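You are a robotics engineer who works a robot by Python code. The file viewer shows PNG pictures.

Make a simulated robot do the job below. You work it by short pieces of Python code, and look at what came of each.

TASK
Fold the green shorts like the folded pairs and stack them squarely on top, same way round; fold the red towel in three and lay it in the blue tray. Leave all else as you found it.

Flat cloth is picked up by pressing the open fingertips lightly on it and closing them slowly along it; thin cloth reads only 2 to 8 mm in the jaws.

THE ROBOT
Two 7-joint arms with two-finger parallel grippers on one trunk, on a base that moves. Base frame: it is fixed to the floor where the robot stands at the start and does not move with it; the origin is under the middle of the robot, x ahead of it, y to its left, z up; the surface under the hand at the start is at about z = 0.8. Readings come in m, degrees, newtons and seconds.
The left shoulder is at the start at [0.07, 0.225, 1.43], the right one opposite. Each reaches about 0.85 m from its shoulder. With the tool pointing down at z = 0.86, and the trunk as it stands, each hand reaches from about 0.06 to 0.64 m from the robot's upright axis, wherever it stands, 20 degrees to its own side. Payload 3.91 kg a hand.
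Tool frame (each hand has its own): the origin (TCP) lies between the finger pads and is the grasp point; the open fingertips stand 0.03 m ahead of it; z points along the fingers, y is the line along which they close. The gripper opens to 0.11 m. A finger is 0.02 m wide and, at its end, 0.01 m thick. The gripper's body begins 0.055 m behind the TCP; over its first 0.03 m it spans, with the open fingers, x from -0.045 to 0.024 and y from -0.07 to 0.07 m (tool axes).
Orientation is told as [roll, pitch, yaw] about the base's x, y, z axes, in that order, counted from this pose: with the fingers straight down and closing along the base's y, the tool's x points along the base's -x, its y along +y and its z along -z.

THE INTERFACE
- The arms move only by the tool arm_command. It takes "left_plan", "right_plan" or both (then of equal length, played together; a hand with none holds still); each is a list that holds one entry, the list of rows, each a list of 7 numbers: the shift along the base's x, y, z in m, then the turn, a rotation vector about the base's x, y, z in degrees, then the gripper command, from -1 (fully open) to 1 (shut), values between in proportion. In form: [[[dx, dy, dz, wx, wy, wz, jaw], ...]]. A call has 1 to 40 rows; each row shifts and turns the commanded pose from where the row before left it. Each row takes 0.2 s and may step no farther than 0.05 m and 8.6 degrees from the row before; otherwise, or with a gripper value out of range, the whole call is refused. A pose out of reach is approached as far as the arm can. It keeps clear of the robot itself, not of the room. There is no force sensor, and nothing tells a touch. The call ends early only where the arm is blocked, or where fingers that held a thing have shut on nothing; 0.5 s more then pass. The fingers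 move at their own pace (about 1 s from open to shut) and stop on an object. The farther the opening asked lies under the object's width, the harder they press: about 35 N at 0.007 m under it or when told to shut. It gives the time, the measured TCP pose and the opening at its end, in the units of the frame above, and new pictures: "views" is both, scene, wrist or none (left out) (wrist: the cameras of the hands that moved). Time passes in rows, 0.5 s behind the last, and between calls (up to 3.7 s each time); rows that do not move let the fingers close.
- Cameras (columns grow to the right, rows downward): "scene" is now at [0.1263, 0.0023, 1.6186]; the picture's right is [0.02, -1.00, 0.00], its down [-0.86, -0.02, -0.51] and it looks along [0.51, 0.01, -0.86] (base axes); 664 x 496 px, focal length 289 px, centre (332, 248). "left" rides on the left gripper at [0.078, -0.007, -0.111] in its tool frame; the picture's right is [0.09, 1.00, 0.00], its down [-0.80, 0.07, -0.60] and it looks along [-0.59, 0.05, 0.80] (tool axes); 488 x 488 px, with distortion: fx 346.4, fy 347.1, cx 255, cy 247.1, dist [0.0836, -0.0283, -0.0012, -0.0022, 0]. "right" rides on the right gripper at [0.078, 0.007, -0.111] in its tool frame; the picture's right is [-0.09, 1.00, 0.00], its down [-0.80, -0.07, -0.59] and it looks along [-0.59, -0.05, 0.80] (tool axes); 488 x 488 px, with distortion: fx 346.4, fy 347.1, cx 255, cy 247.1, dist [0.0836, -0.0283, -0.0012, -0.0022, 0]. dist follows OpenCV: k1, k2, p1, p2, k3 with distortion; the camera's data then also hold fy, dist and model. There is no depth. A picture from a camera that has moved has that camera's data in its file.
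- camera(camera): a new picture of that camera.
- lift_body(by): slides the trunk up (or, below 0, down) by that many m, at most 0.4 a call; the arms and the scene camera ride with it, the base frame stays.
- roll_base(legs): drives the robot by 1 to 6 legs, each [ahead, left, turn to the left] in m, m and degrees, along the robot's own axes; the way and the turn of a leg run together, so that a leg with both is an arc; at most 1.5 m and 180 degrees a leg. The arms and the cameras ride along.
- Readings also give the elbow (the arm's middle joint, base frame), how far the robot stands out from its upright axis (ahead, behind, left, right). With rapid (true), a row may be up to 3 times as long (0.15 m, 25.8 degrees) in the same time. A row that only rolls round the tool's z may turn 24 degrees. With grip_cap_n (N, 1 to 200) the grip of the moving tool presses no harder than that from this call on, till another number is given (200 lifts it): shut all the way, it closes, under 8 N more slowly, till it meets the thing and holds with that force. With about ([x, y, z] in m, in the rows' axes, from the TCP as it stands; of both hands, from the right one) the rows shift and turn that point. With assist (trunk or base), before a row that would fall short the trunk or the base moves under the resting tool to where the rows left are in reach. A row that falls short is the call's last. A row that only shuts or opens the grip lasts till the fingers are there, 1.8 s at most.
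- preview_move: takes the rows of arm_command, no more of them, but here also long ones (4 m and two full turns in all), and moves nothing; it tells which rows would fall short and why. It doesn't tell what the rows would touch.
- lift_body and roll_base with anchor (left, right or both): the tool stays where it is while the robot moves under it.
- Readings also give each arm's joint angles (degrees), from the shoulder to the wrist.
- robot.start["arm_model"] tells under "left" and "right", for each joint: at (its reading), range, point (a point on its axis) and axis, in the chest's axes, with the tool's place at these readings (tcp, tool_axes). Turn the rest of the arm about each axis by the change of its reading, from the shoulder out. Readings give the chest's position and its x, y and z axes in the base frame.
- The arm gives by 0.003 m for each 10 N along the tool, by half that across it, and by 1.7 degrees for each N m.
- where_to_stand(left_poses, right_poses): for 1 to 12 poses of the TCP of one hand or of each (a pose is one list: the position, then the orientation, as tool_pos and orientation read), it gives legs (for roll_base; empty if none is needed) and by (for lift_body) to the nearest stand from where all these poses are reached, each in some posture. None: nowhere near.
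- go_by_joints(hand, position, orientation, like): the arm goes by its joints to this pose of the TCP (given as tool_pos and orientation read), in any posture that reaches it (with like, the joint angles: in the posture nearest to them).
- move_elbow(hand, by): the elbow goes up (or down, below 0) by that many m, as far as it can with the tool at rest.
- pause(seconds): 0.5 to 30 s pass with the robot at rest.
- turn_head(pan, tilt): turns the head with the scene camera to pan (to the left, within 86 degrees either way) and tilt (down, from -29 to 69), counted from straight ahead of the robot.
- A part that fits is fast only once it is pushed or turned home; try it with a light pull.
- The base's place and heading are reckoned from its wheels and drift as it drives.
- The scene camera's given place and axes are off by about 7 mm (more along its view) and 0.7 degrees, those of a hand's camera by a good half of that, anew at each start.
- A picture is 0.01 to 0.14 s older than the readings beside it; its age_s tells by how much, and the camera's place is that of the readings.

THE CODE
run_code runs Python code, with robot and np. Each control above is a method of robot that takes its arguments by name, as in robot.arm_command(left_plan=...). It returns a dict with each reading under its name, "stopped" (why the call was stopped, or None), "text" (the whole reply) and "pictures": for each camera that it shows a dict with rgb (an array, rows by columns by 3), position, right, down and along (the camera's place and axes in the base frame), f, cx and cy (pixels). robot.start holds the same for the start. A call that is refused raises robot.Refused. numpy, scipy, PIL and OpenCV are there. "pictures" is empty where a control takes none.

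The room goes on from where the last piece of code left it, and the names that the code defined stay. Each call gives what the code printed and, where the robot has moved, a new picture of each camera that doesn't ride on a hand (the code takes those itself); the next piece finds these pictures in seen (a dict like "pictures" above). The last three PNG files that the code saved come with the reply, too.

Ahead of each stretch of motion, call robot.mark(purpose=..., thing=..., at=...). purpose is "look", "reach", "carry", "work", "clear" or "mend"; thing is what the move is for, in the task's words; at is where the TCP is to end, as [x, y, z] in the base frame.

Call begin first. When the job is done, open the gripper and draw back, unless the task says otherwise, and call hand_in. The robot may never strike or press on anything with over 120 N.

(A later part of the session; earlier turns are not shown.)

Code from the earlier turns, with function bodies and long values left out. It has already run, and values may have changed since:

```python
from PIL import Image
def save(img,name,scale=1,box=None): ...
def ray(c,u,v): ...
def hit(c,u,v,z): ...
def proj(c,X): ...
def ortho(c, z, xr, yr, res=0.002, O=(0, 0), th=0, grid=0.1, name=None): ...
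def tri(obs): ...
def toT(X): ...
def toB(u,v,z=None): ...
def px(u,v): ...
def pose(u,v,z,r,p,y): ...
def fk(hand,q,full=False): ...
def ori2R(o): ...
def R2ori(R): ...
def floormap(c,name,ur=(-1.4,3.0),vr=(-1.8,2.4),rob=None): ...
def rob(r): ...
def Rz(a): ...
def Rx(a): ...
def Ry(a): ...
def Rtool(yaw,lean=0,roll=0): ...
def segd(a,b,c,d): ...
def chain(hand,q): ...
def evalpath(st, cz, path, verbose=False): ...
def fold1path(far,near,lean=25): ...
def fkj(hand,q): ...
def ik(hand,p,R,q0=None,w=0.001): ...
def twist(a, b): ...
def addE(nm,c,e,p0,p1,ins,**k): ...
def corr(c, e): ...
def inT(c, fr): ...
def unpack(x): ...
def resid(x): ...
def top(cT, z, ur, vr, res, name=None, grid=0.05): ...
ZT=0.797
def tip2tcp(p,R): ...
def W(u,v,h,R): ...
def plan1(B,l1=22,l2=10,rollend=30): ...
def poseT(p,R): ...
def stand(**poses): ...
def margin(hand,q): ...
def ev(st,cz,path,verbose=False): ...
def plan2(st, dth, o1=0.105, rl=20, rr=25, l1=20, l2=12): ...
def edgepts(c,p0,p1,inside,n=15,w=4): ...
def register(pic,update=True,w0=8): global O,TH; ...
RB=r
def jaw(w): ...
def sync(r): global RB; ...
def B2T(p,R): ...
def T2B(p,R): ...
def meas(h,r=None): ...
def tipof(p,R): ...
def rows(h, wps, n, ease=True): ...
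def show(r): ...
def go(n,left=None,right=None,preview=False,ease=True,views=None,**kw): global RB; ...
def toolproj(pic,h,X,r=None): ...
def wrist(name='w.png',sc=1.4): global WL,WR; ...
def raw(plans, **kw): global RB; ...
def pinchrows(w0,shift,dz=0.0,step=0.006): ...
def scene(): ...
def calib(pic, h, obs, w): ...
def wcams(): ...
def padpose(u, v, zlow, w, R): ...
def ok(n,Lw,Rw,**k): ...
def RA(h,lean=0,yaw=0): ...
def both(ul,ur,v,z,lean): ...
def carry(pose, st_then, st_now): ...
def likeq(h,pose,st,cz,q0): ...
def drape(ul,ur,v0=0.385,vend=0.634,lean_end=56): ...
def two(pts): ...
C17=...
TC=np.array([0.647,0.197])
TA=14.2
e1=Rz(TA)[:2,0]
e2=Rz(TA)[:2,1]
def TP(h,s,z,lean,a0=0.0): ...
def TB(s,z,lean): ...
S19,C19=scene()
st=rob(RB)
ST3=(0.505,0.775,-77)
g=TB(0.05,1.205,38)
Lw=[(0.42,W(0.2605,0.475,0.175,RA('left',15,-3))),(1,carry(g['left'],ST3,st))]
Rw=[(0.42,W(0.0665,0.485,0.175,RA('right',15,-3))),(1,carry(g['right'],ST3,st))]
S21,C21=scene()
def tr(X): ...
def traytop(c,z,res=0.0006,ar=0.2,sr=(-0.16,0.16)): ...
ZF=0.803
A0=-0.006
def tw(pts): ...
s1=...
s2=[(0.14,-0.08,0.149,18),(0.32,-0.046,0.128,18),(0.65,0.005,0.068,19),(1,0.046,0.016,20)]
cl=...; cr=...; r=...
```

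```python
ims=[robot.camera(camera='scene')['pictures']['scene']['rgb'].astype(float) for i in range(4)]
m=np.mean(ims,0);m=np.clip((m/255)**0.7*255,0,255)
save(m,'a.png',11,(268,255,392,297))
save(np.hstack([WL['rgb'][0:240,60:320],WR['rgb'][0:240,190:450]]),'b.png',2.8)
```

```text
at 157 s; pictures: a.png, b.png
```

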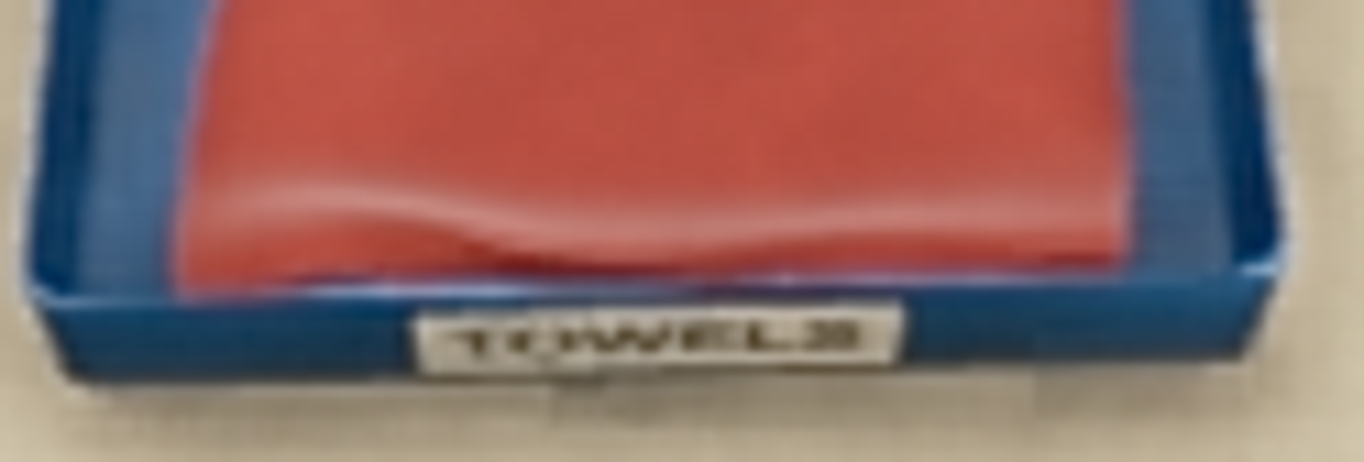

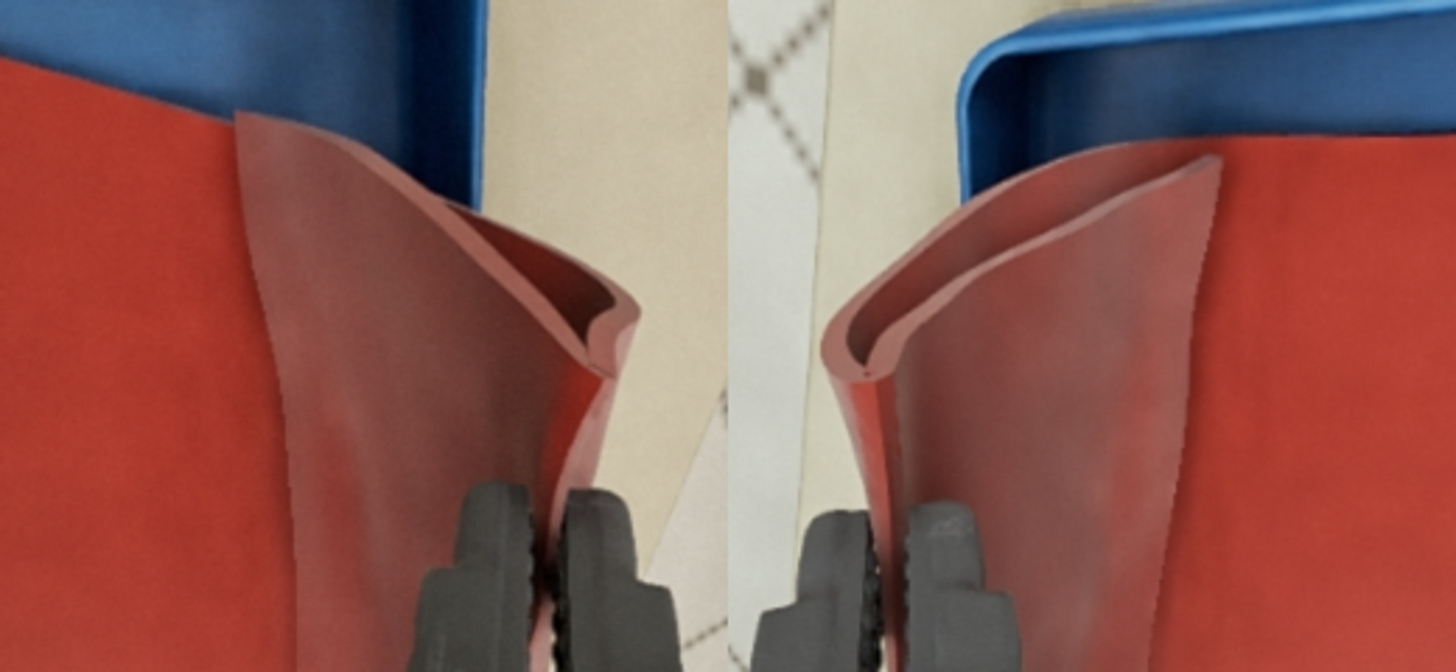

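```python
robot.mark(purpose="mend",thing="red towel",at=list(map(float,toB(*TP('right',-0.106,ZF+0.205,18,A0)[0]))))
r=go(6,*tw([(1,-0.106,0.205,19)]));wrist();cl,cr=wcams();S22,C22=scene()
save(np.clip((S22['rgb']/255.)**0.7*255,0,255),'a.png',8,(262,195,398,297))
Image.fromarray(np.hstack([traytop(C22,0.806),traytop(cr,0.806)])).save('b.png')
```

```text
t 159.4 stopped None chest z 1.4197
  left tip [0.7602 0.1175 1.0084] lag mm [-1.1  0.7  0.4] deg [0.3 0.2 0.1] w 0.004 q [40.1, -4.5, -14.7, 55.9, -3.5, -77.5, -69.8]
  right tip [0.5721 0.0704 1.0075] lag mm [-0.9  1.2 -0.5] deg [ 0.4 -0.1 -0. ] w 0.0051 q [42.9, -3.9, -15.7, 52.0, -14.2, -75.6, -61.7]
at 160 s; pictures: scene, w.png, a.png, b.png
```

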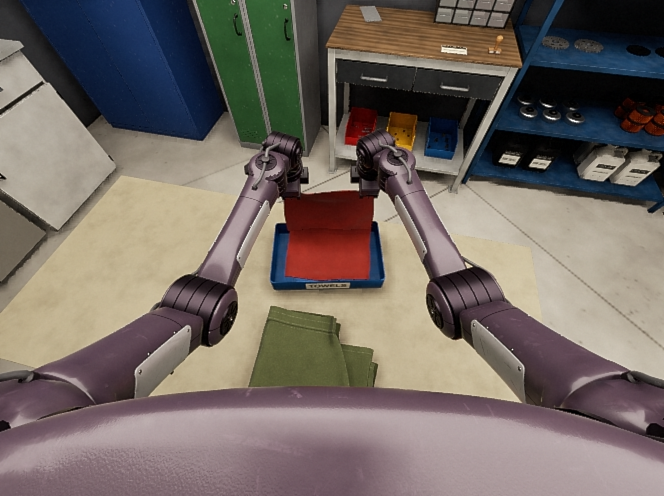

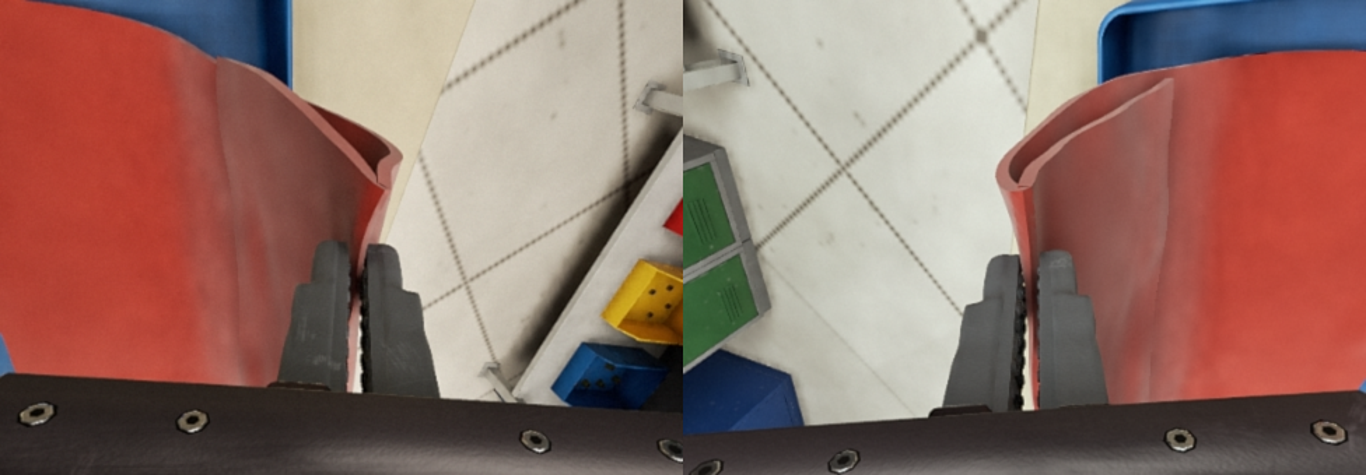

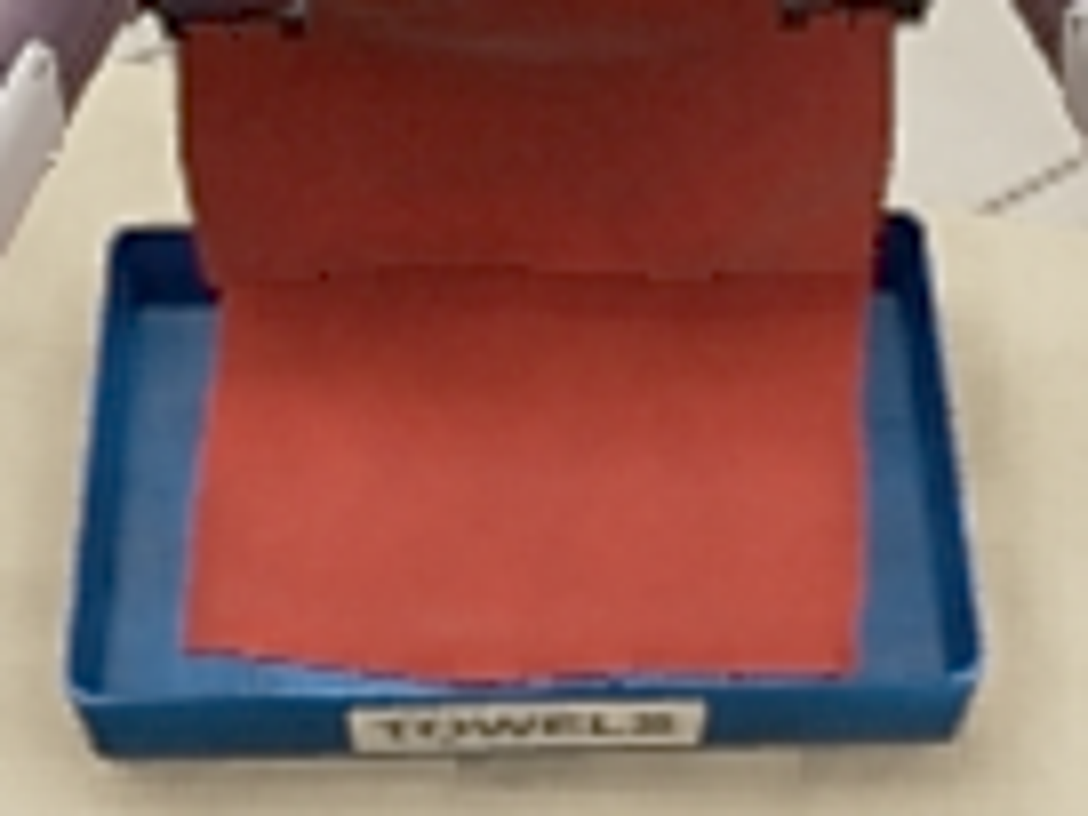

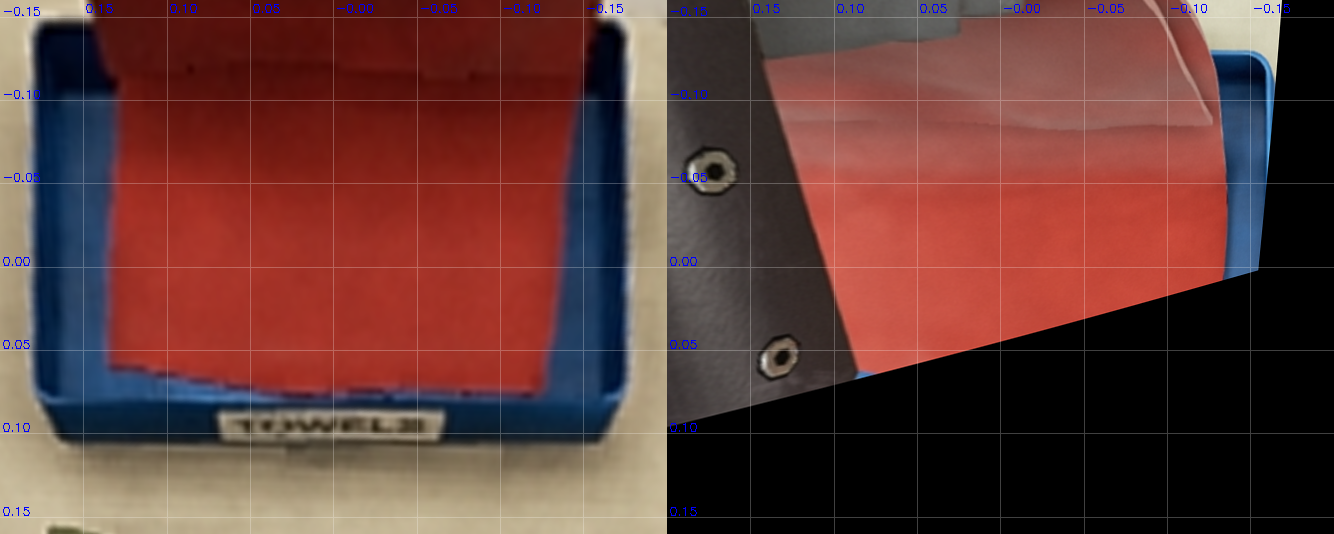

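```python
robot.mark(purpose="work",thing="red towel",at=list(map(float,toB(*TP('right',0.048,0.821,17,A0)[0]))))
s2=[(0.2,-0.097,0.172,18),(0.38,-0.08,0.149,18),(0.52,-0.066,0.140,18),(0.8,-0.026,0.129,18),(1,0.0,0.102,18)]
r=go(18,*tw(s2),ease=False);wrist();cl,cr=wcams();S22,C22=scene()
save(np.clip((S22['rgb']/255.)**0.7*255,0,255),'a.png',7,(255,195,405,297))
Image.fromarray(np.hstack([traytop(cl,0.859),traytop(cr,0.859)])).save('b.png')
```

```text
t 165.0 stopped None chest z 1.4202
  left tip [0.734  0.2193 0.906 ] lag mm [-1.4 -0.1  1. ] deg [ 0.1  0.1 -0. ] w 0.004 q [18.8, -0.3, -20.6, 71.4, 1.4, -72.2, -69.2]
  right tip [0.5461 0.1721 0.9061] lag mm [-0.9  0.4  1.1] deg [-0.  -0.2 -0. ] w 0.0051 q [21.1, 1.8, -22.1, 69.7, -10.5, -71.0, -59.5]
at 165 s; pictures: scene, w.png, a.png, b.png
```

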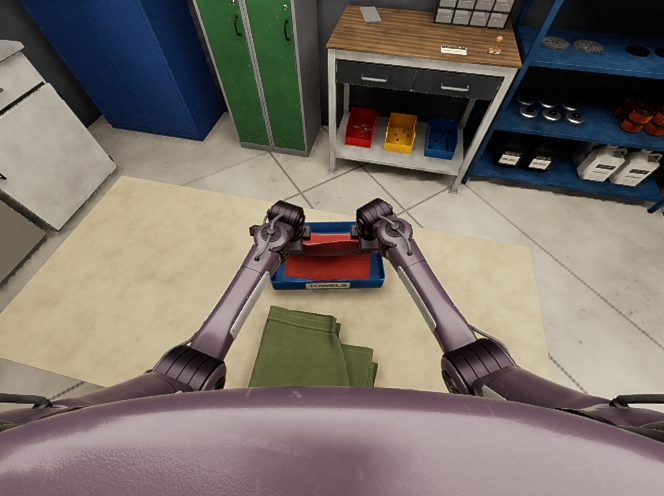

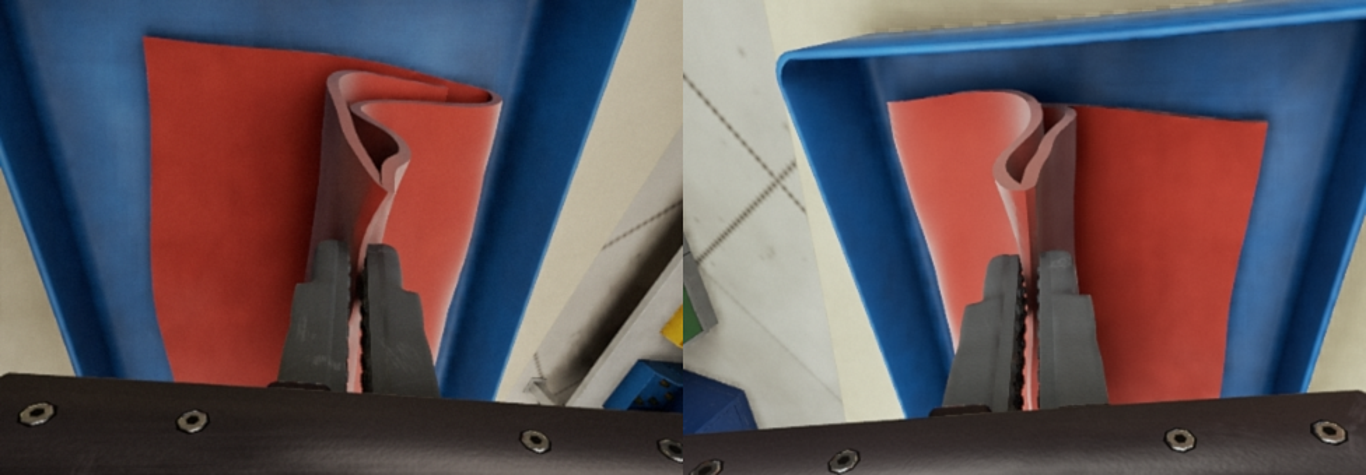

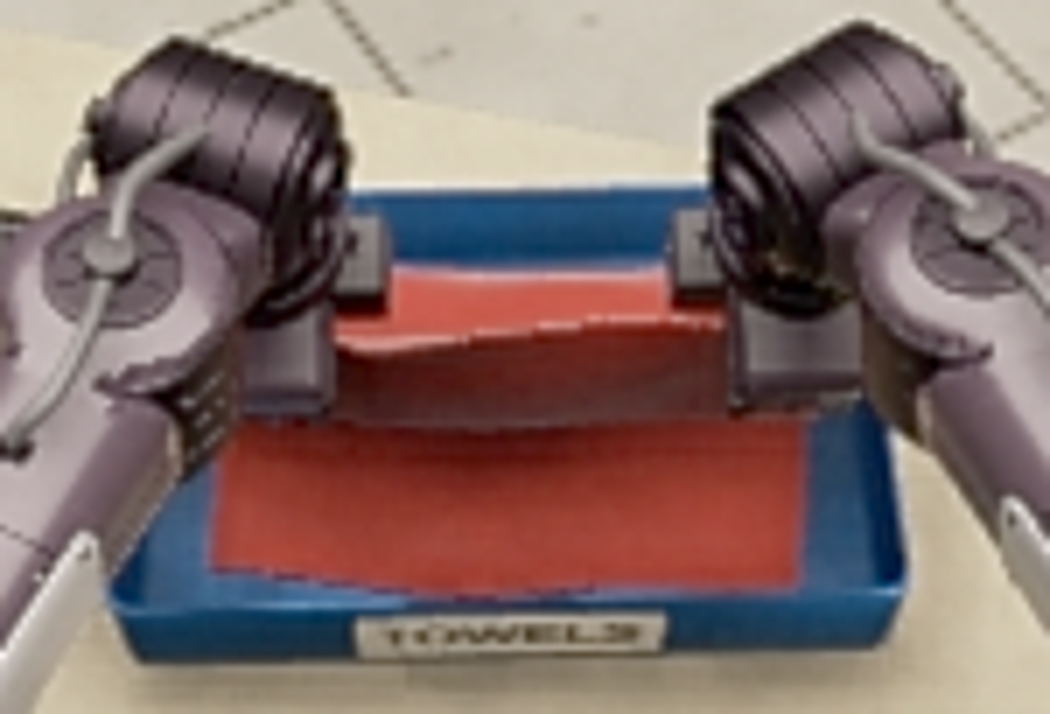

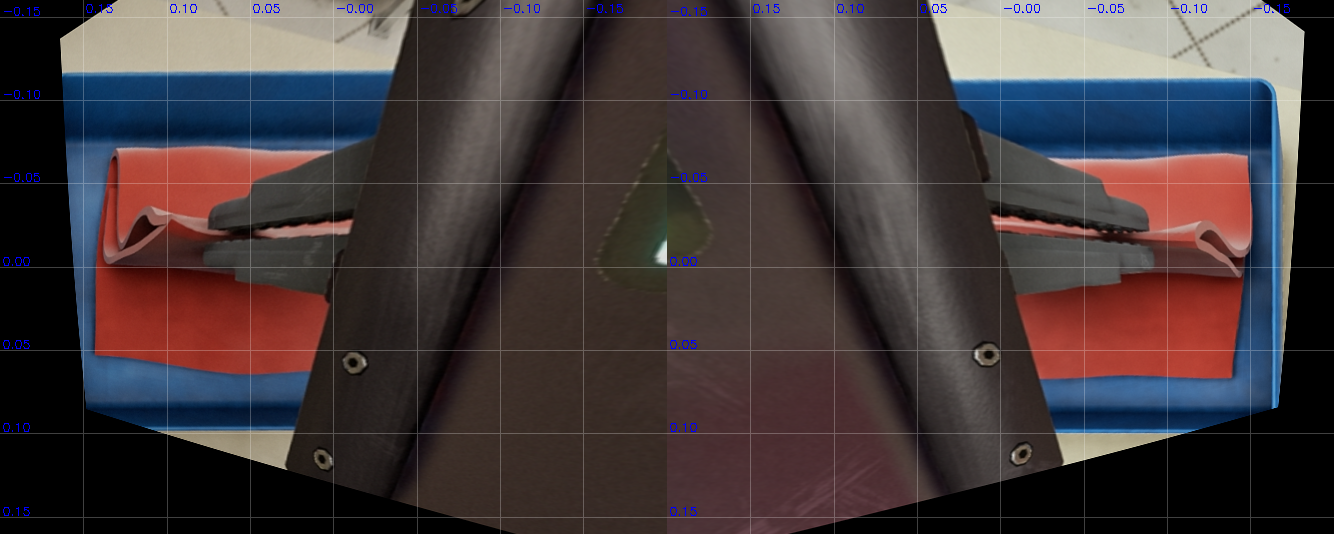

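```python
r=go(10,*tw([(0.55,0.031,0.056,23),(1,0.049,0.017,28)]));wrist();cl,cr=wcams();S22,C22=scene()
save(np.clip((S22['rgb']/255.)**0.7*255,0,255),'a.png',7,(255,205,405,307))
Image.fromarray(np.hstack([traytop(cl,0.812),traytop(cr,0.812)])).save('b.png')
```

```text
t 167.5 stopped None chest z 1.4197
  left tip [0.7218 0.2672 0.8214] lag mm [-1.5  0.3  1.4] deg [ 0.2  0.  -0.2] w 0.004 q [8.1, 4.8, -30.2, 70.5, 10.2, -50.8, -66.7]
  right tip [0.5336 0.2198 0.8213] lag mm [-1.3  0.6  1.3] deg [ 0.1  0.  -0. ] w 0.0051 q [11.9, 9.6, -36.2, 69.7, 2.4, -50.6, -56.0]
at 168 s; pictures: scene, w.png, a.png, b.png
```

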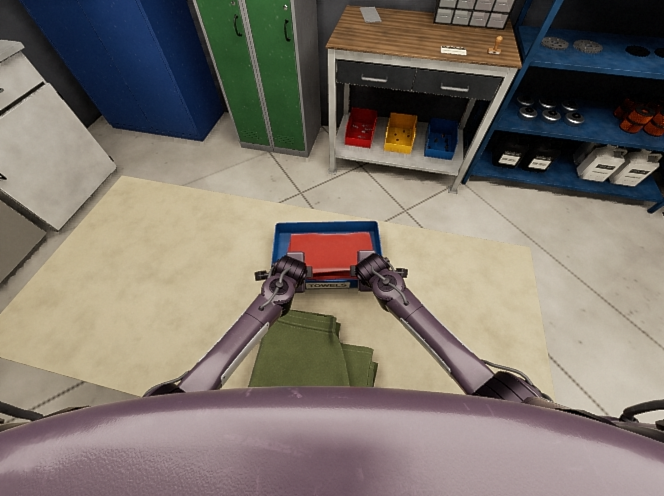

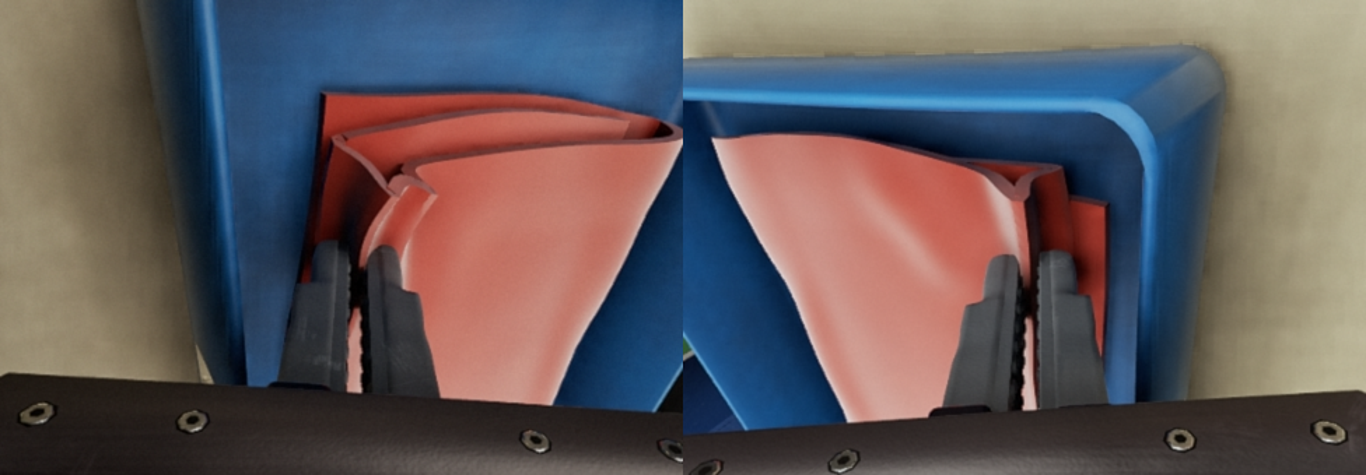

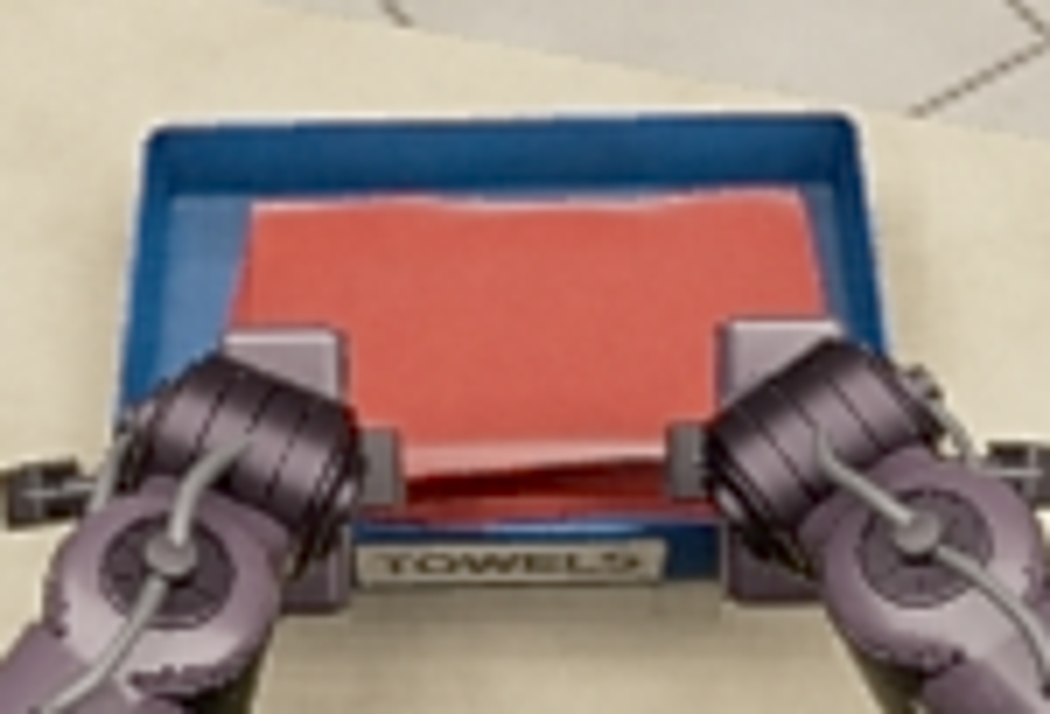

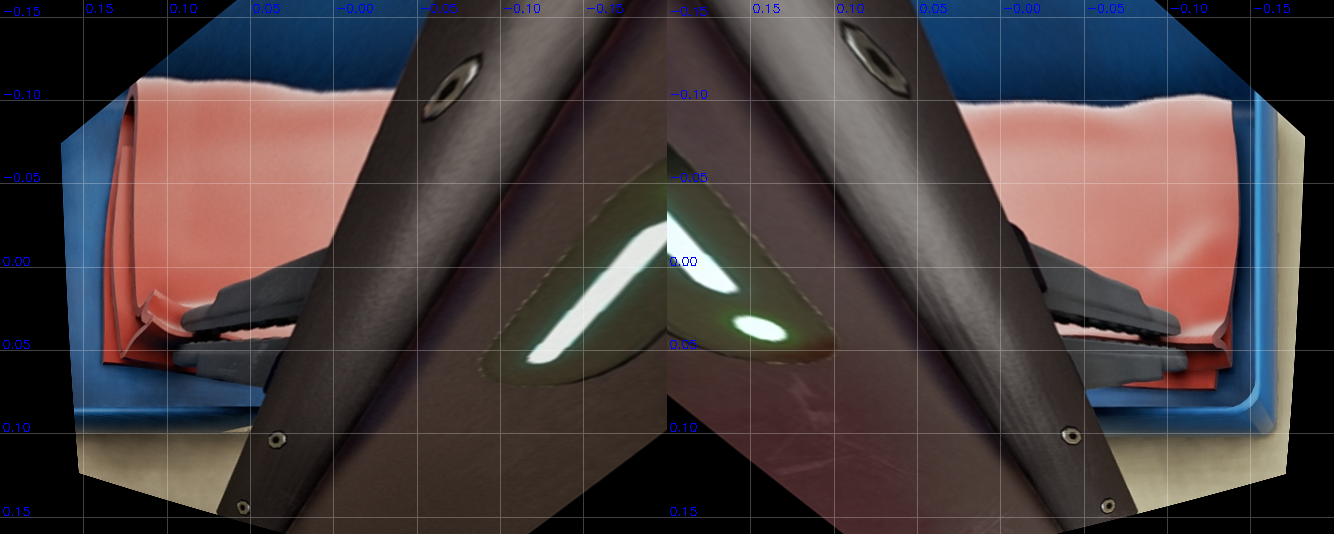

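```python
s20,c20=np.sin(np.radians(20)),np.cos(np.radians(20))
r=go(4,*tw([(1,0.059,0.019,20)]))
robot.mark(purpose="clear",thing="red towel",at=list(map(float,toB(*TP('right',0.06,ZF+0.13,16,A0)[0]))))
rel=[(0.08,0.059,0.019,20,jaw(0.016)),(0.33,0.059-0.012*c20,0.019+0.012*s20,20,jaw(0.03)),(0.42,0.059-0.013*c20,0.019+0.013*s20,20),(0.7,0.054,0.06,18),(1,0.06,0.13,16)]
r=go(14,*tw(rel),ease=False);wrist();cl,cr=wcams();S23,C23=scene()
save(np.clip((S23['rgb']/255.)**0.7*255,0,255),'a.png',7,(255,205,405,307))
Image.fromarray(np.hstack([traytop(cl,0.812),traytop(cr,0.812)])).save('b.png')
```

```text
t 168.9 stopped None chest z 1.4196
  left tip [0.7191 0.2771 0.8235] lag mm [-1.9  0.7  1.4] deg [-0.4 -0.2 -0.1] w 0.004 q [9.4, 2.9, -26.6, 70.4, 5.7, -59.3, -67.0]
  right tip [0.5323 0.2294 0.8234] lag mm [-0.3  0.4  1.4] deg [ 0.3 -0.2  0.1] w 0.0051 q [13.0, 6.6, -30.2, 68.8, -5.4, -58.9, -56.0]
t 172.6 stopped None chest z 1.4196
  left tip [0.7196 0.2788 0.9342] lag mm [-1.1  1.3  1.2] deg [-0.2 -0.1 -0.2] w 0.031 q [9.4, 3.1, -22.8, 88.9, 1.6, -81.5, -67.4]
  right tip [0.531  0.231  0.9339] lag mm [-1.3  1.   1. ] deg [0.2 0.  0.2] w 0.0301 q [11.4, 3.7, -20.6, 87.0, -14.5, -80.9, -56.4]
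at 173 s; pictures: scene, w.png, a.png, b.png
```

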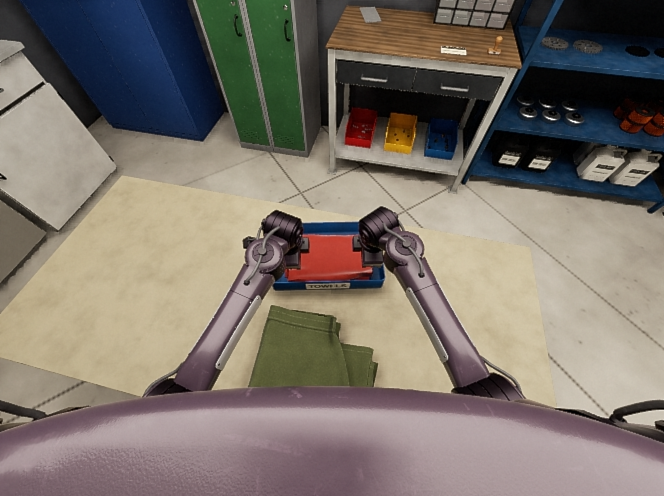

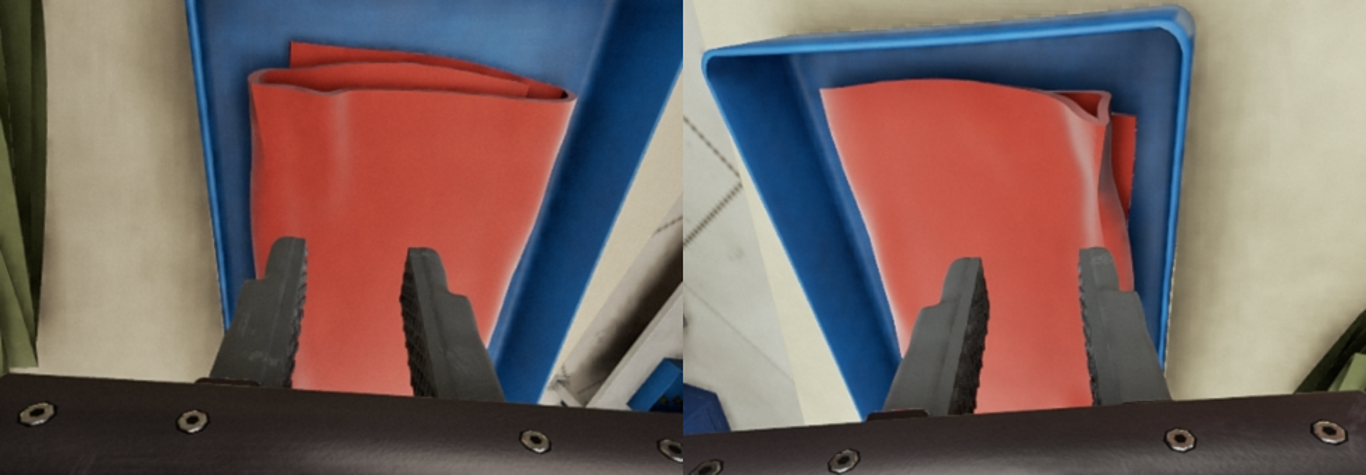

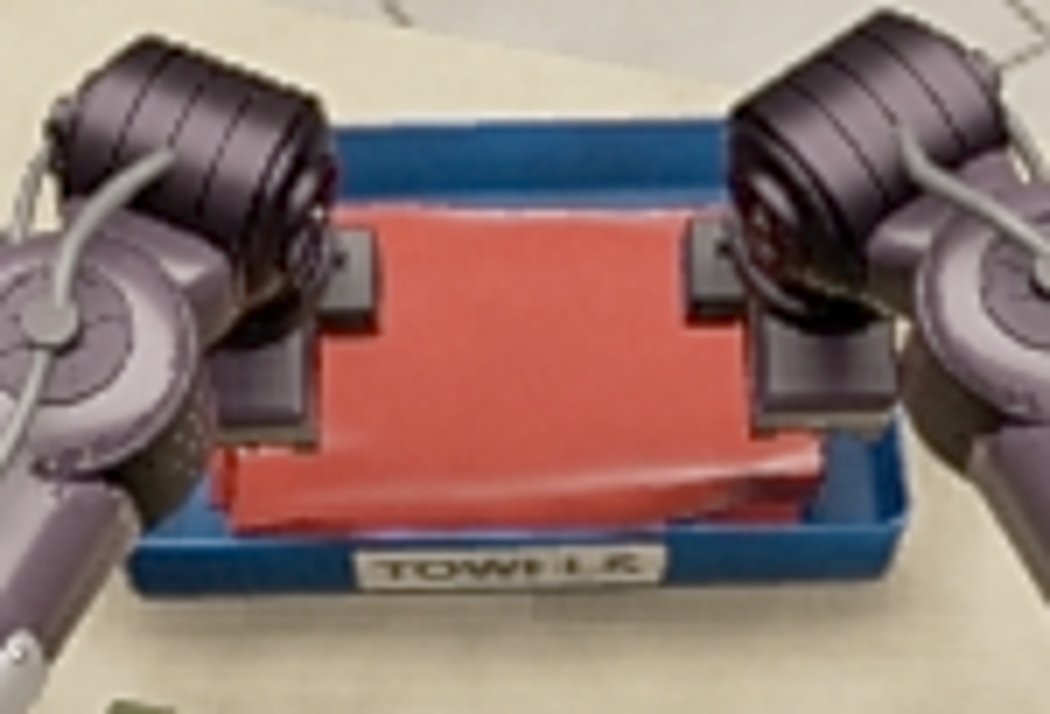

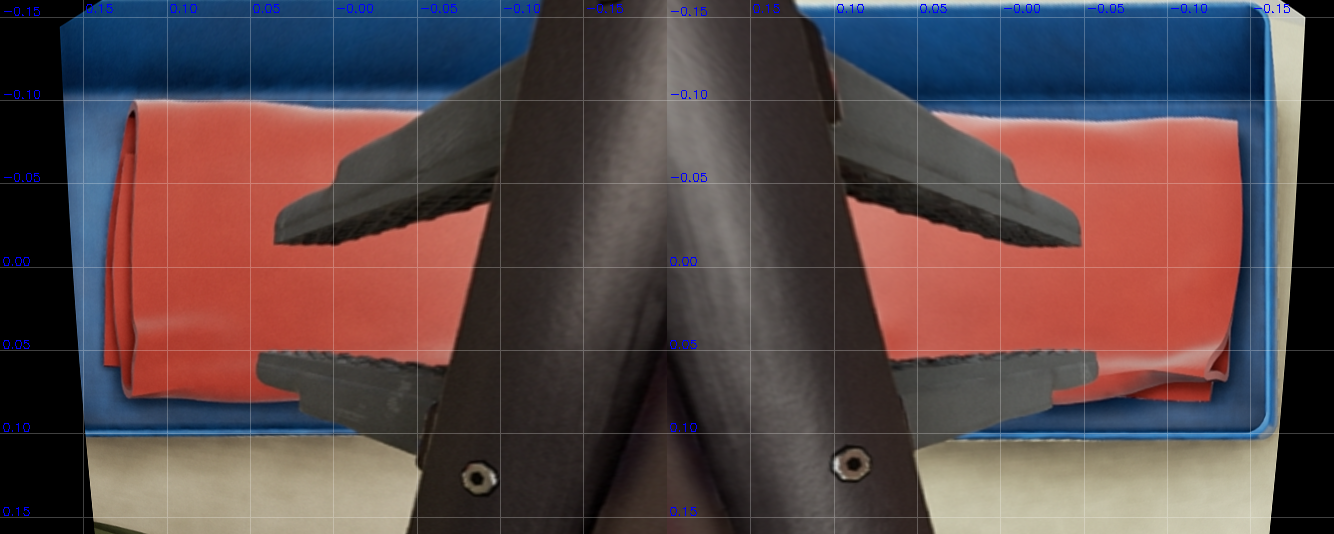

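```python
st=rob(RB);Rb=Rz(st[2])
def rel_(h,x,y,z): p=Rb@np.array([x,y,0])+[st[0],st[1],z];return (p,RA(h,14,st[2]+90))
gl=rel_('left',0.42,0.29,1.0);gr=rel_('right',0.42,-0.27,1.0)
robot.mark(purpose="clear",thing="red towel",at=list(map(float,toB(*gr[0]))))
if ok(9,[(1,gl,-1.0)],[(1,gr,-1.0)]):
    r=go(9,[(1,gl,-1.0)],[(1,gr,-1.0)])
    S24,C24=scene();save(S24['rgb'],'a.png',5,(235,205,425,395))
    Image.fromarray(np.hstack([traytop(C24,0.859),traytop(C24,0.813)])).save('b.png')
    Image.fromarray(np.hstack([top(C24,0.84,(0.4,0.85),(0.3,0.72),0.0007),top(C17,0.84,(0.4,0.85),(0.3,0.72),0.0007)])).save('c.png')
```

```text
left max step [0.032 0.351]
right max step [0.031 0.351]
every row is in reach

t 175.0 stopped None chest z 1.4196
  left tip [0.8785 0.4291 0.972 ] lag mm [-1.4  0.8  1.1] deg [0.2 0.1 0.1] w 0.11 q [-11.2, -8.8, 17.9, 116.4, -15.7, -89.9, -94.0]
  right tip [0.333  0.305  0.9715] lag mm [-0.9  0.4  0.6] deg [ 0.1 -0.2 -0.1] w 0.1098 q [-10.4, -9.1, 19.1, 115.9, -31.8, -89.8, -79.3]
at 175 s; pictures: scene, a.png, b.png, c.png
```

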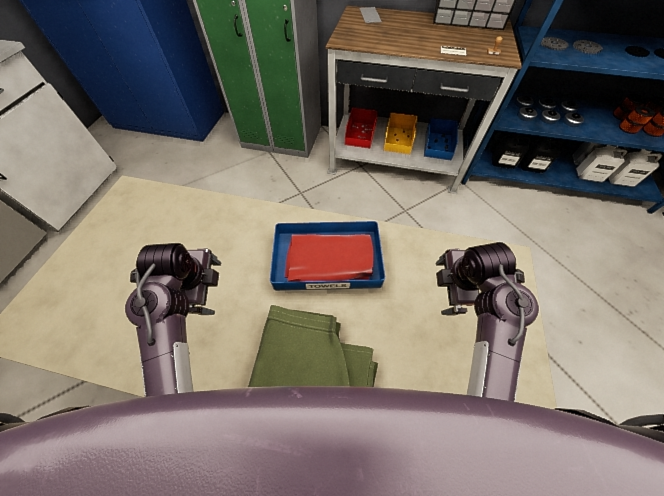

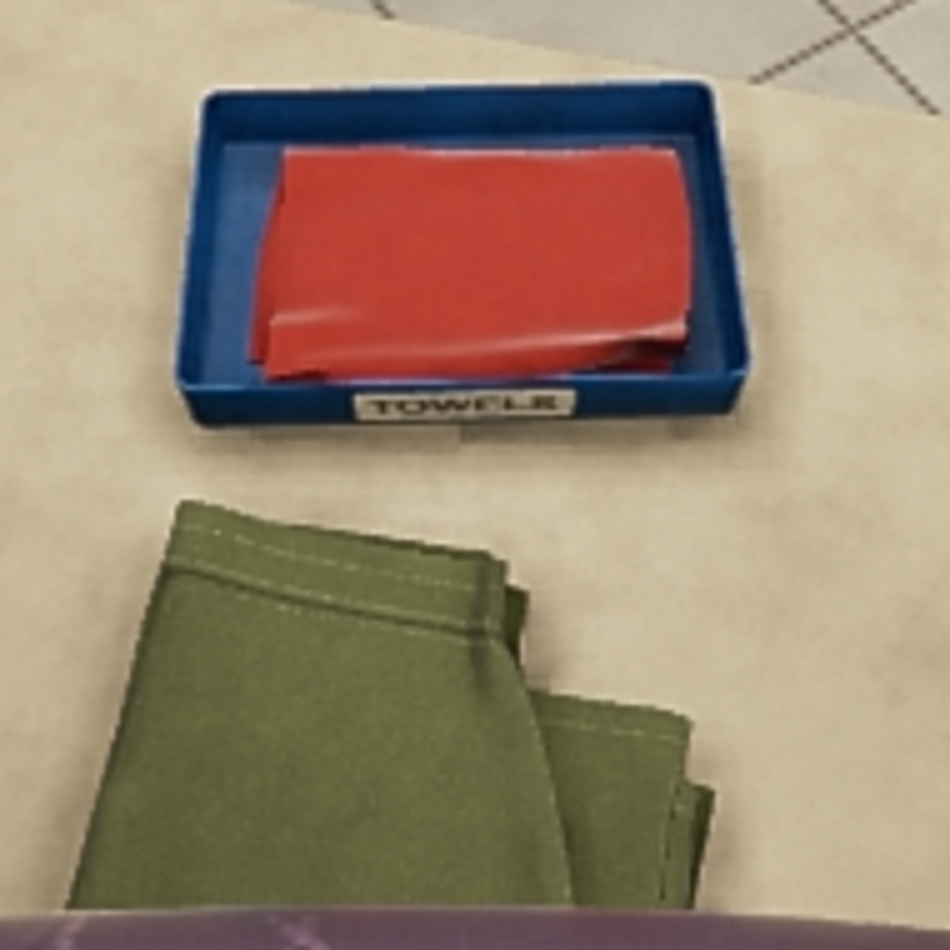

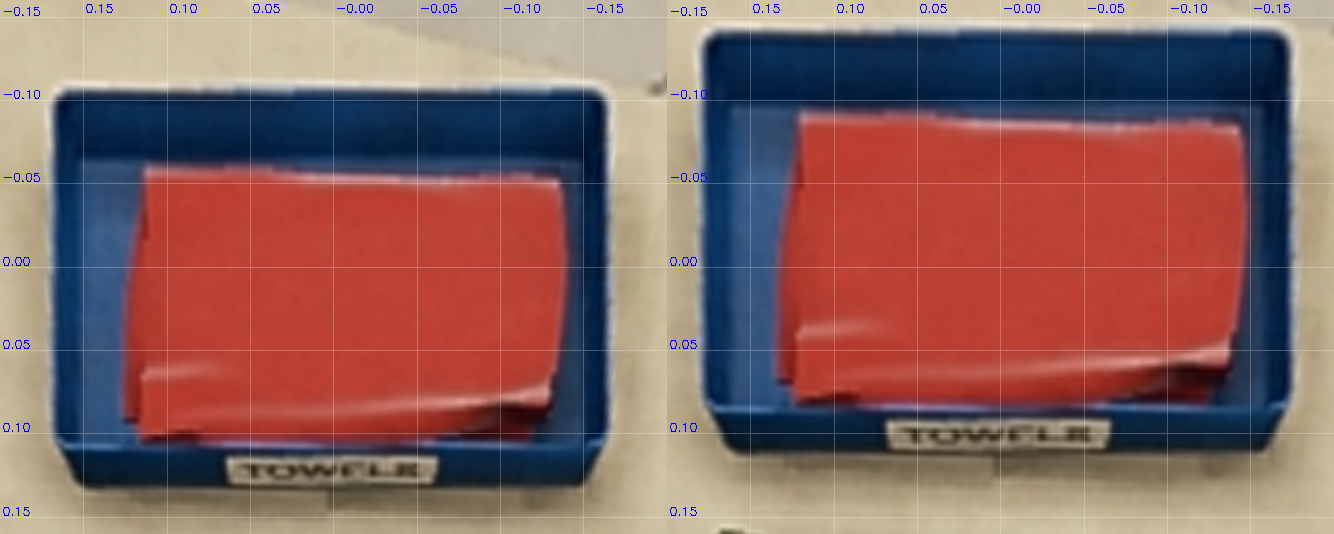

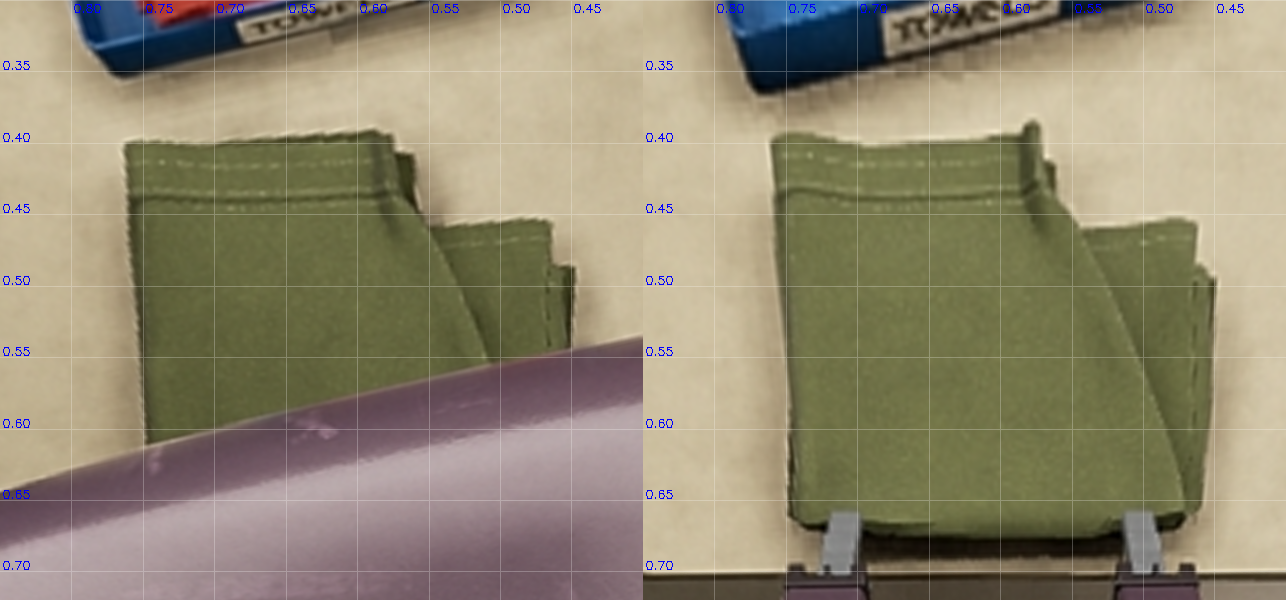

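Request:
hand_in()

```text
Handed in.
```

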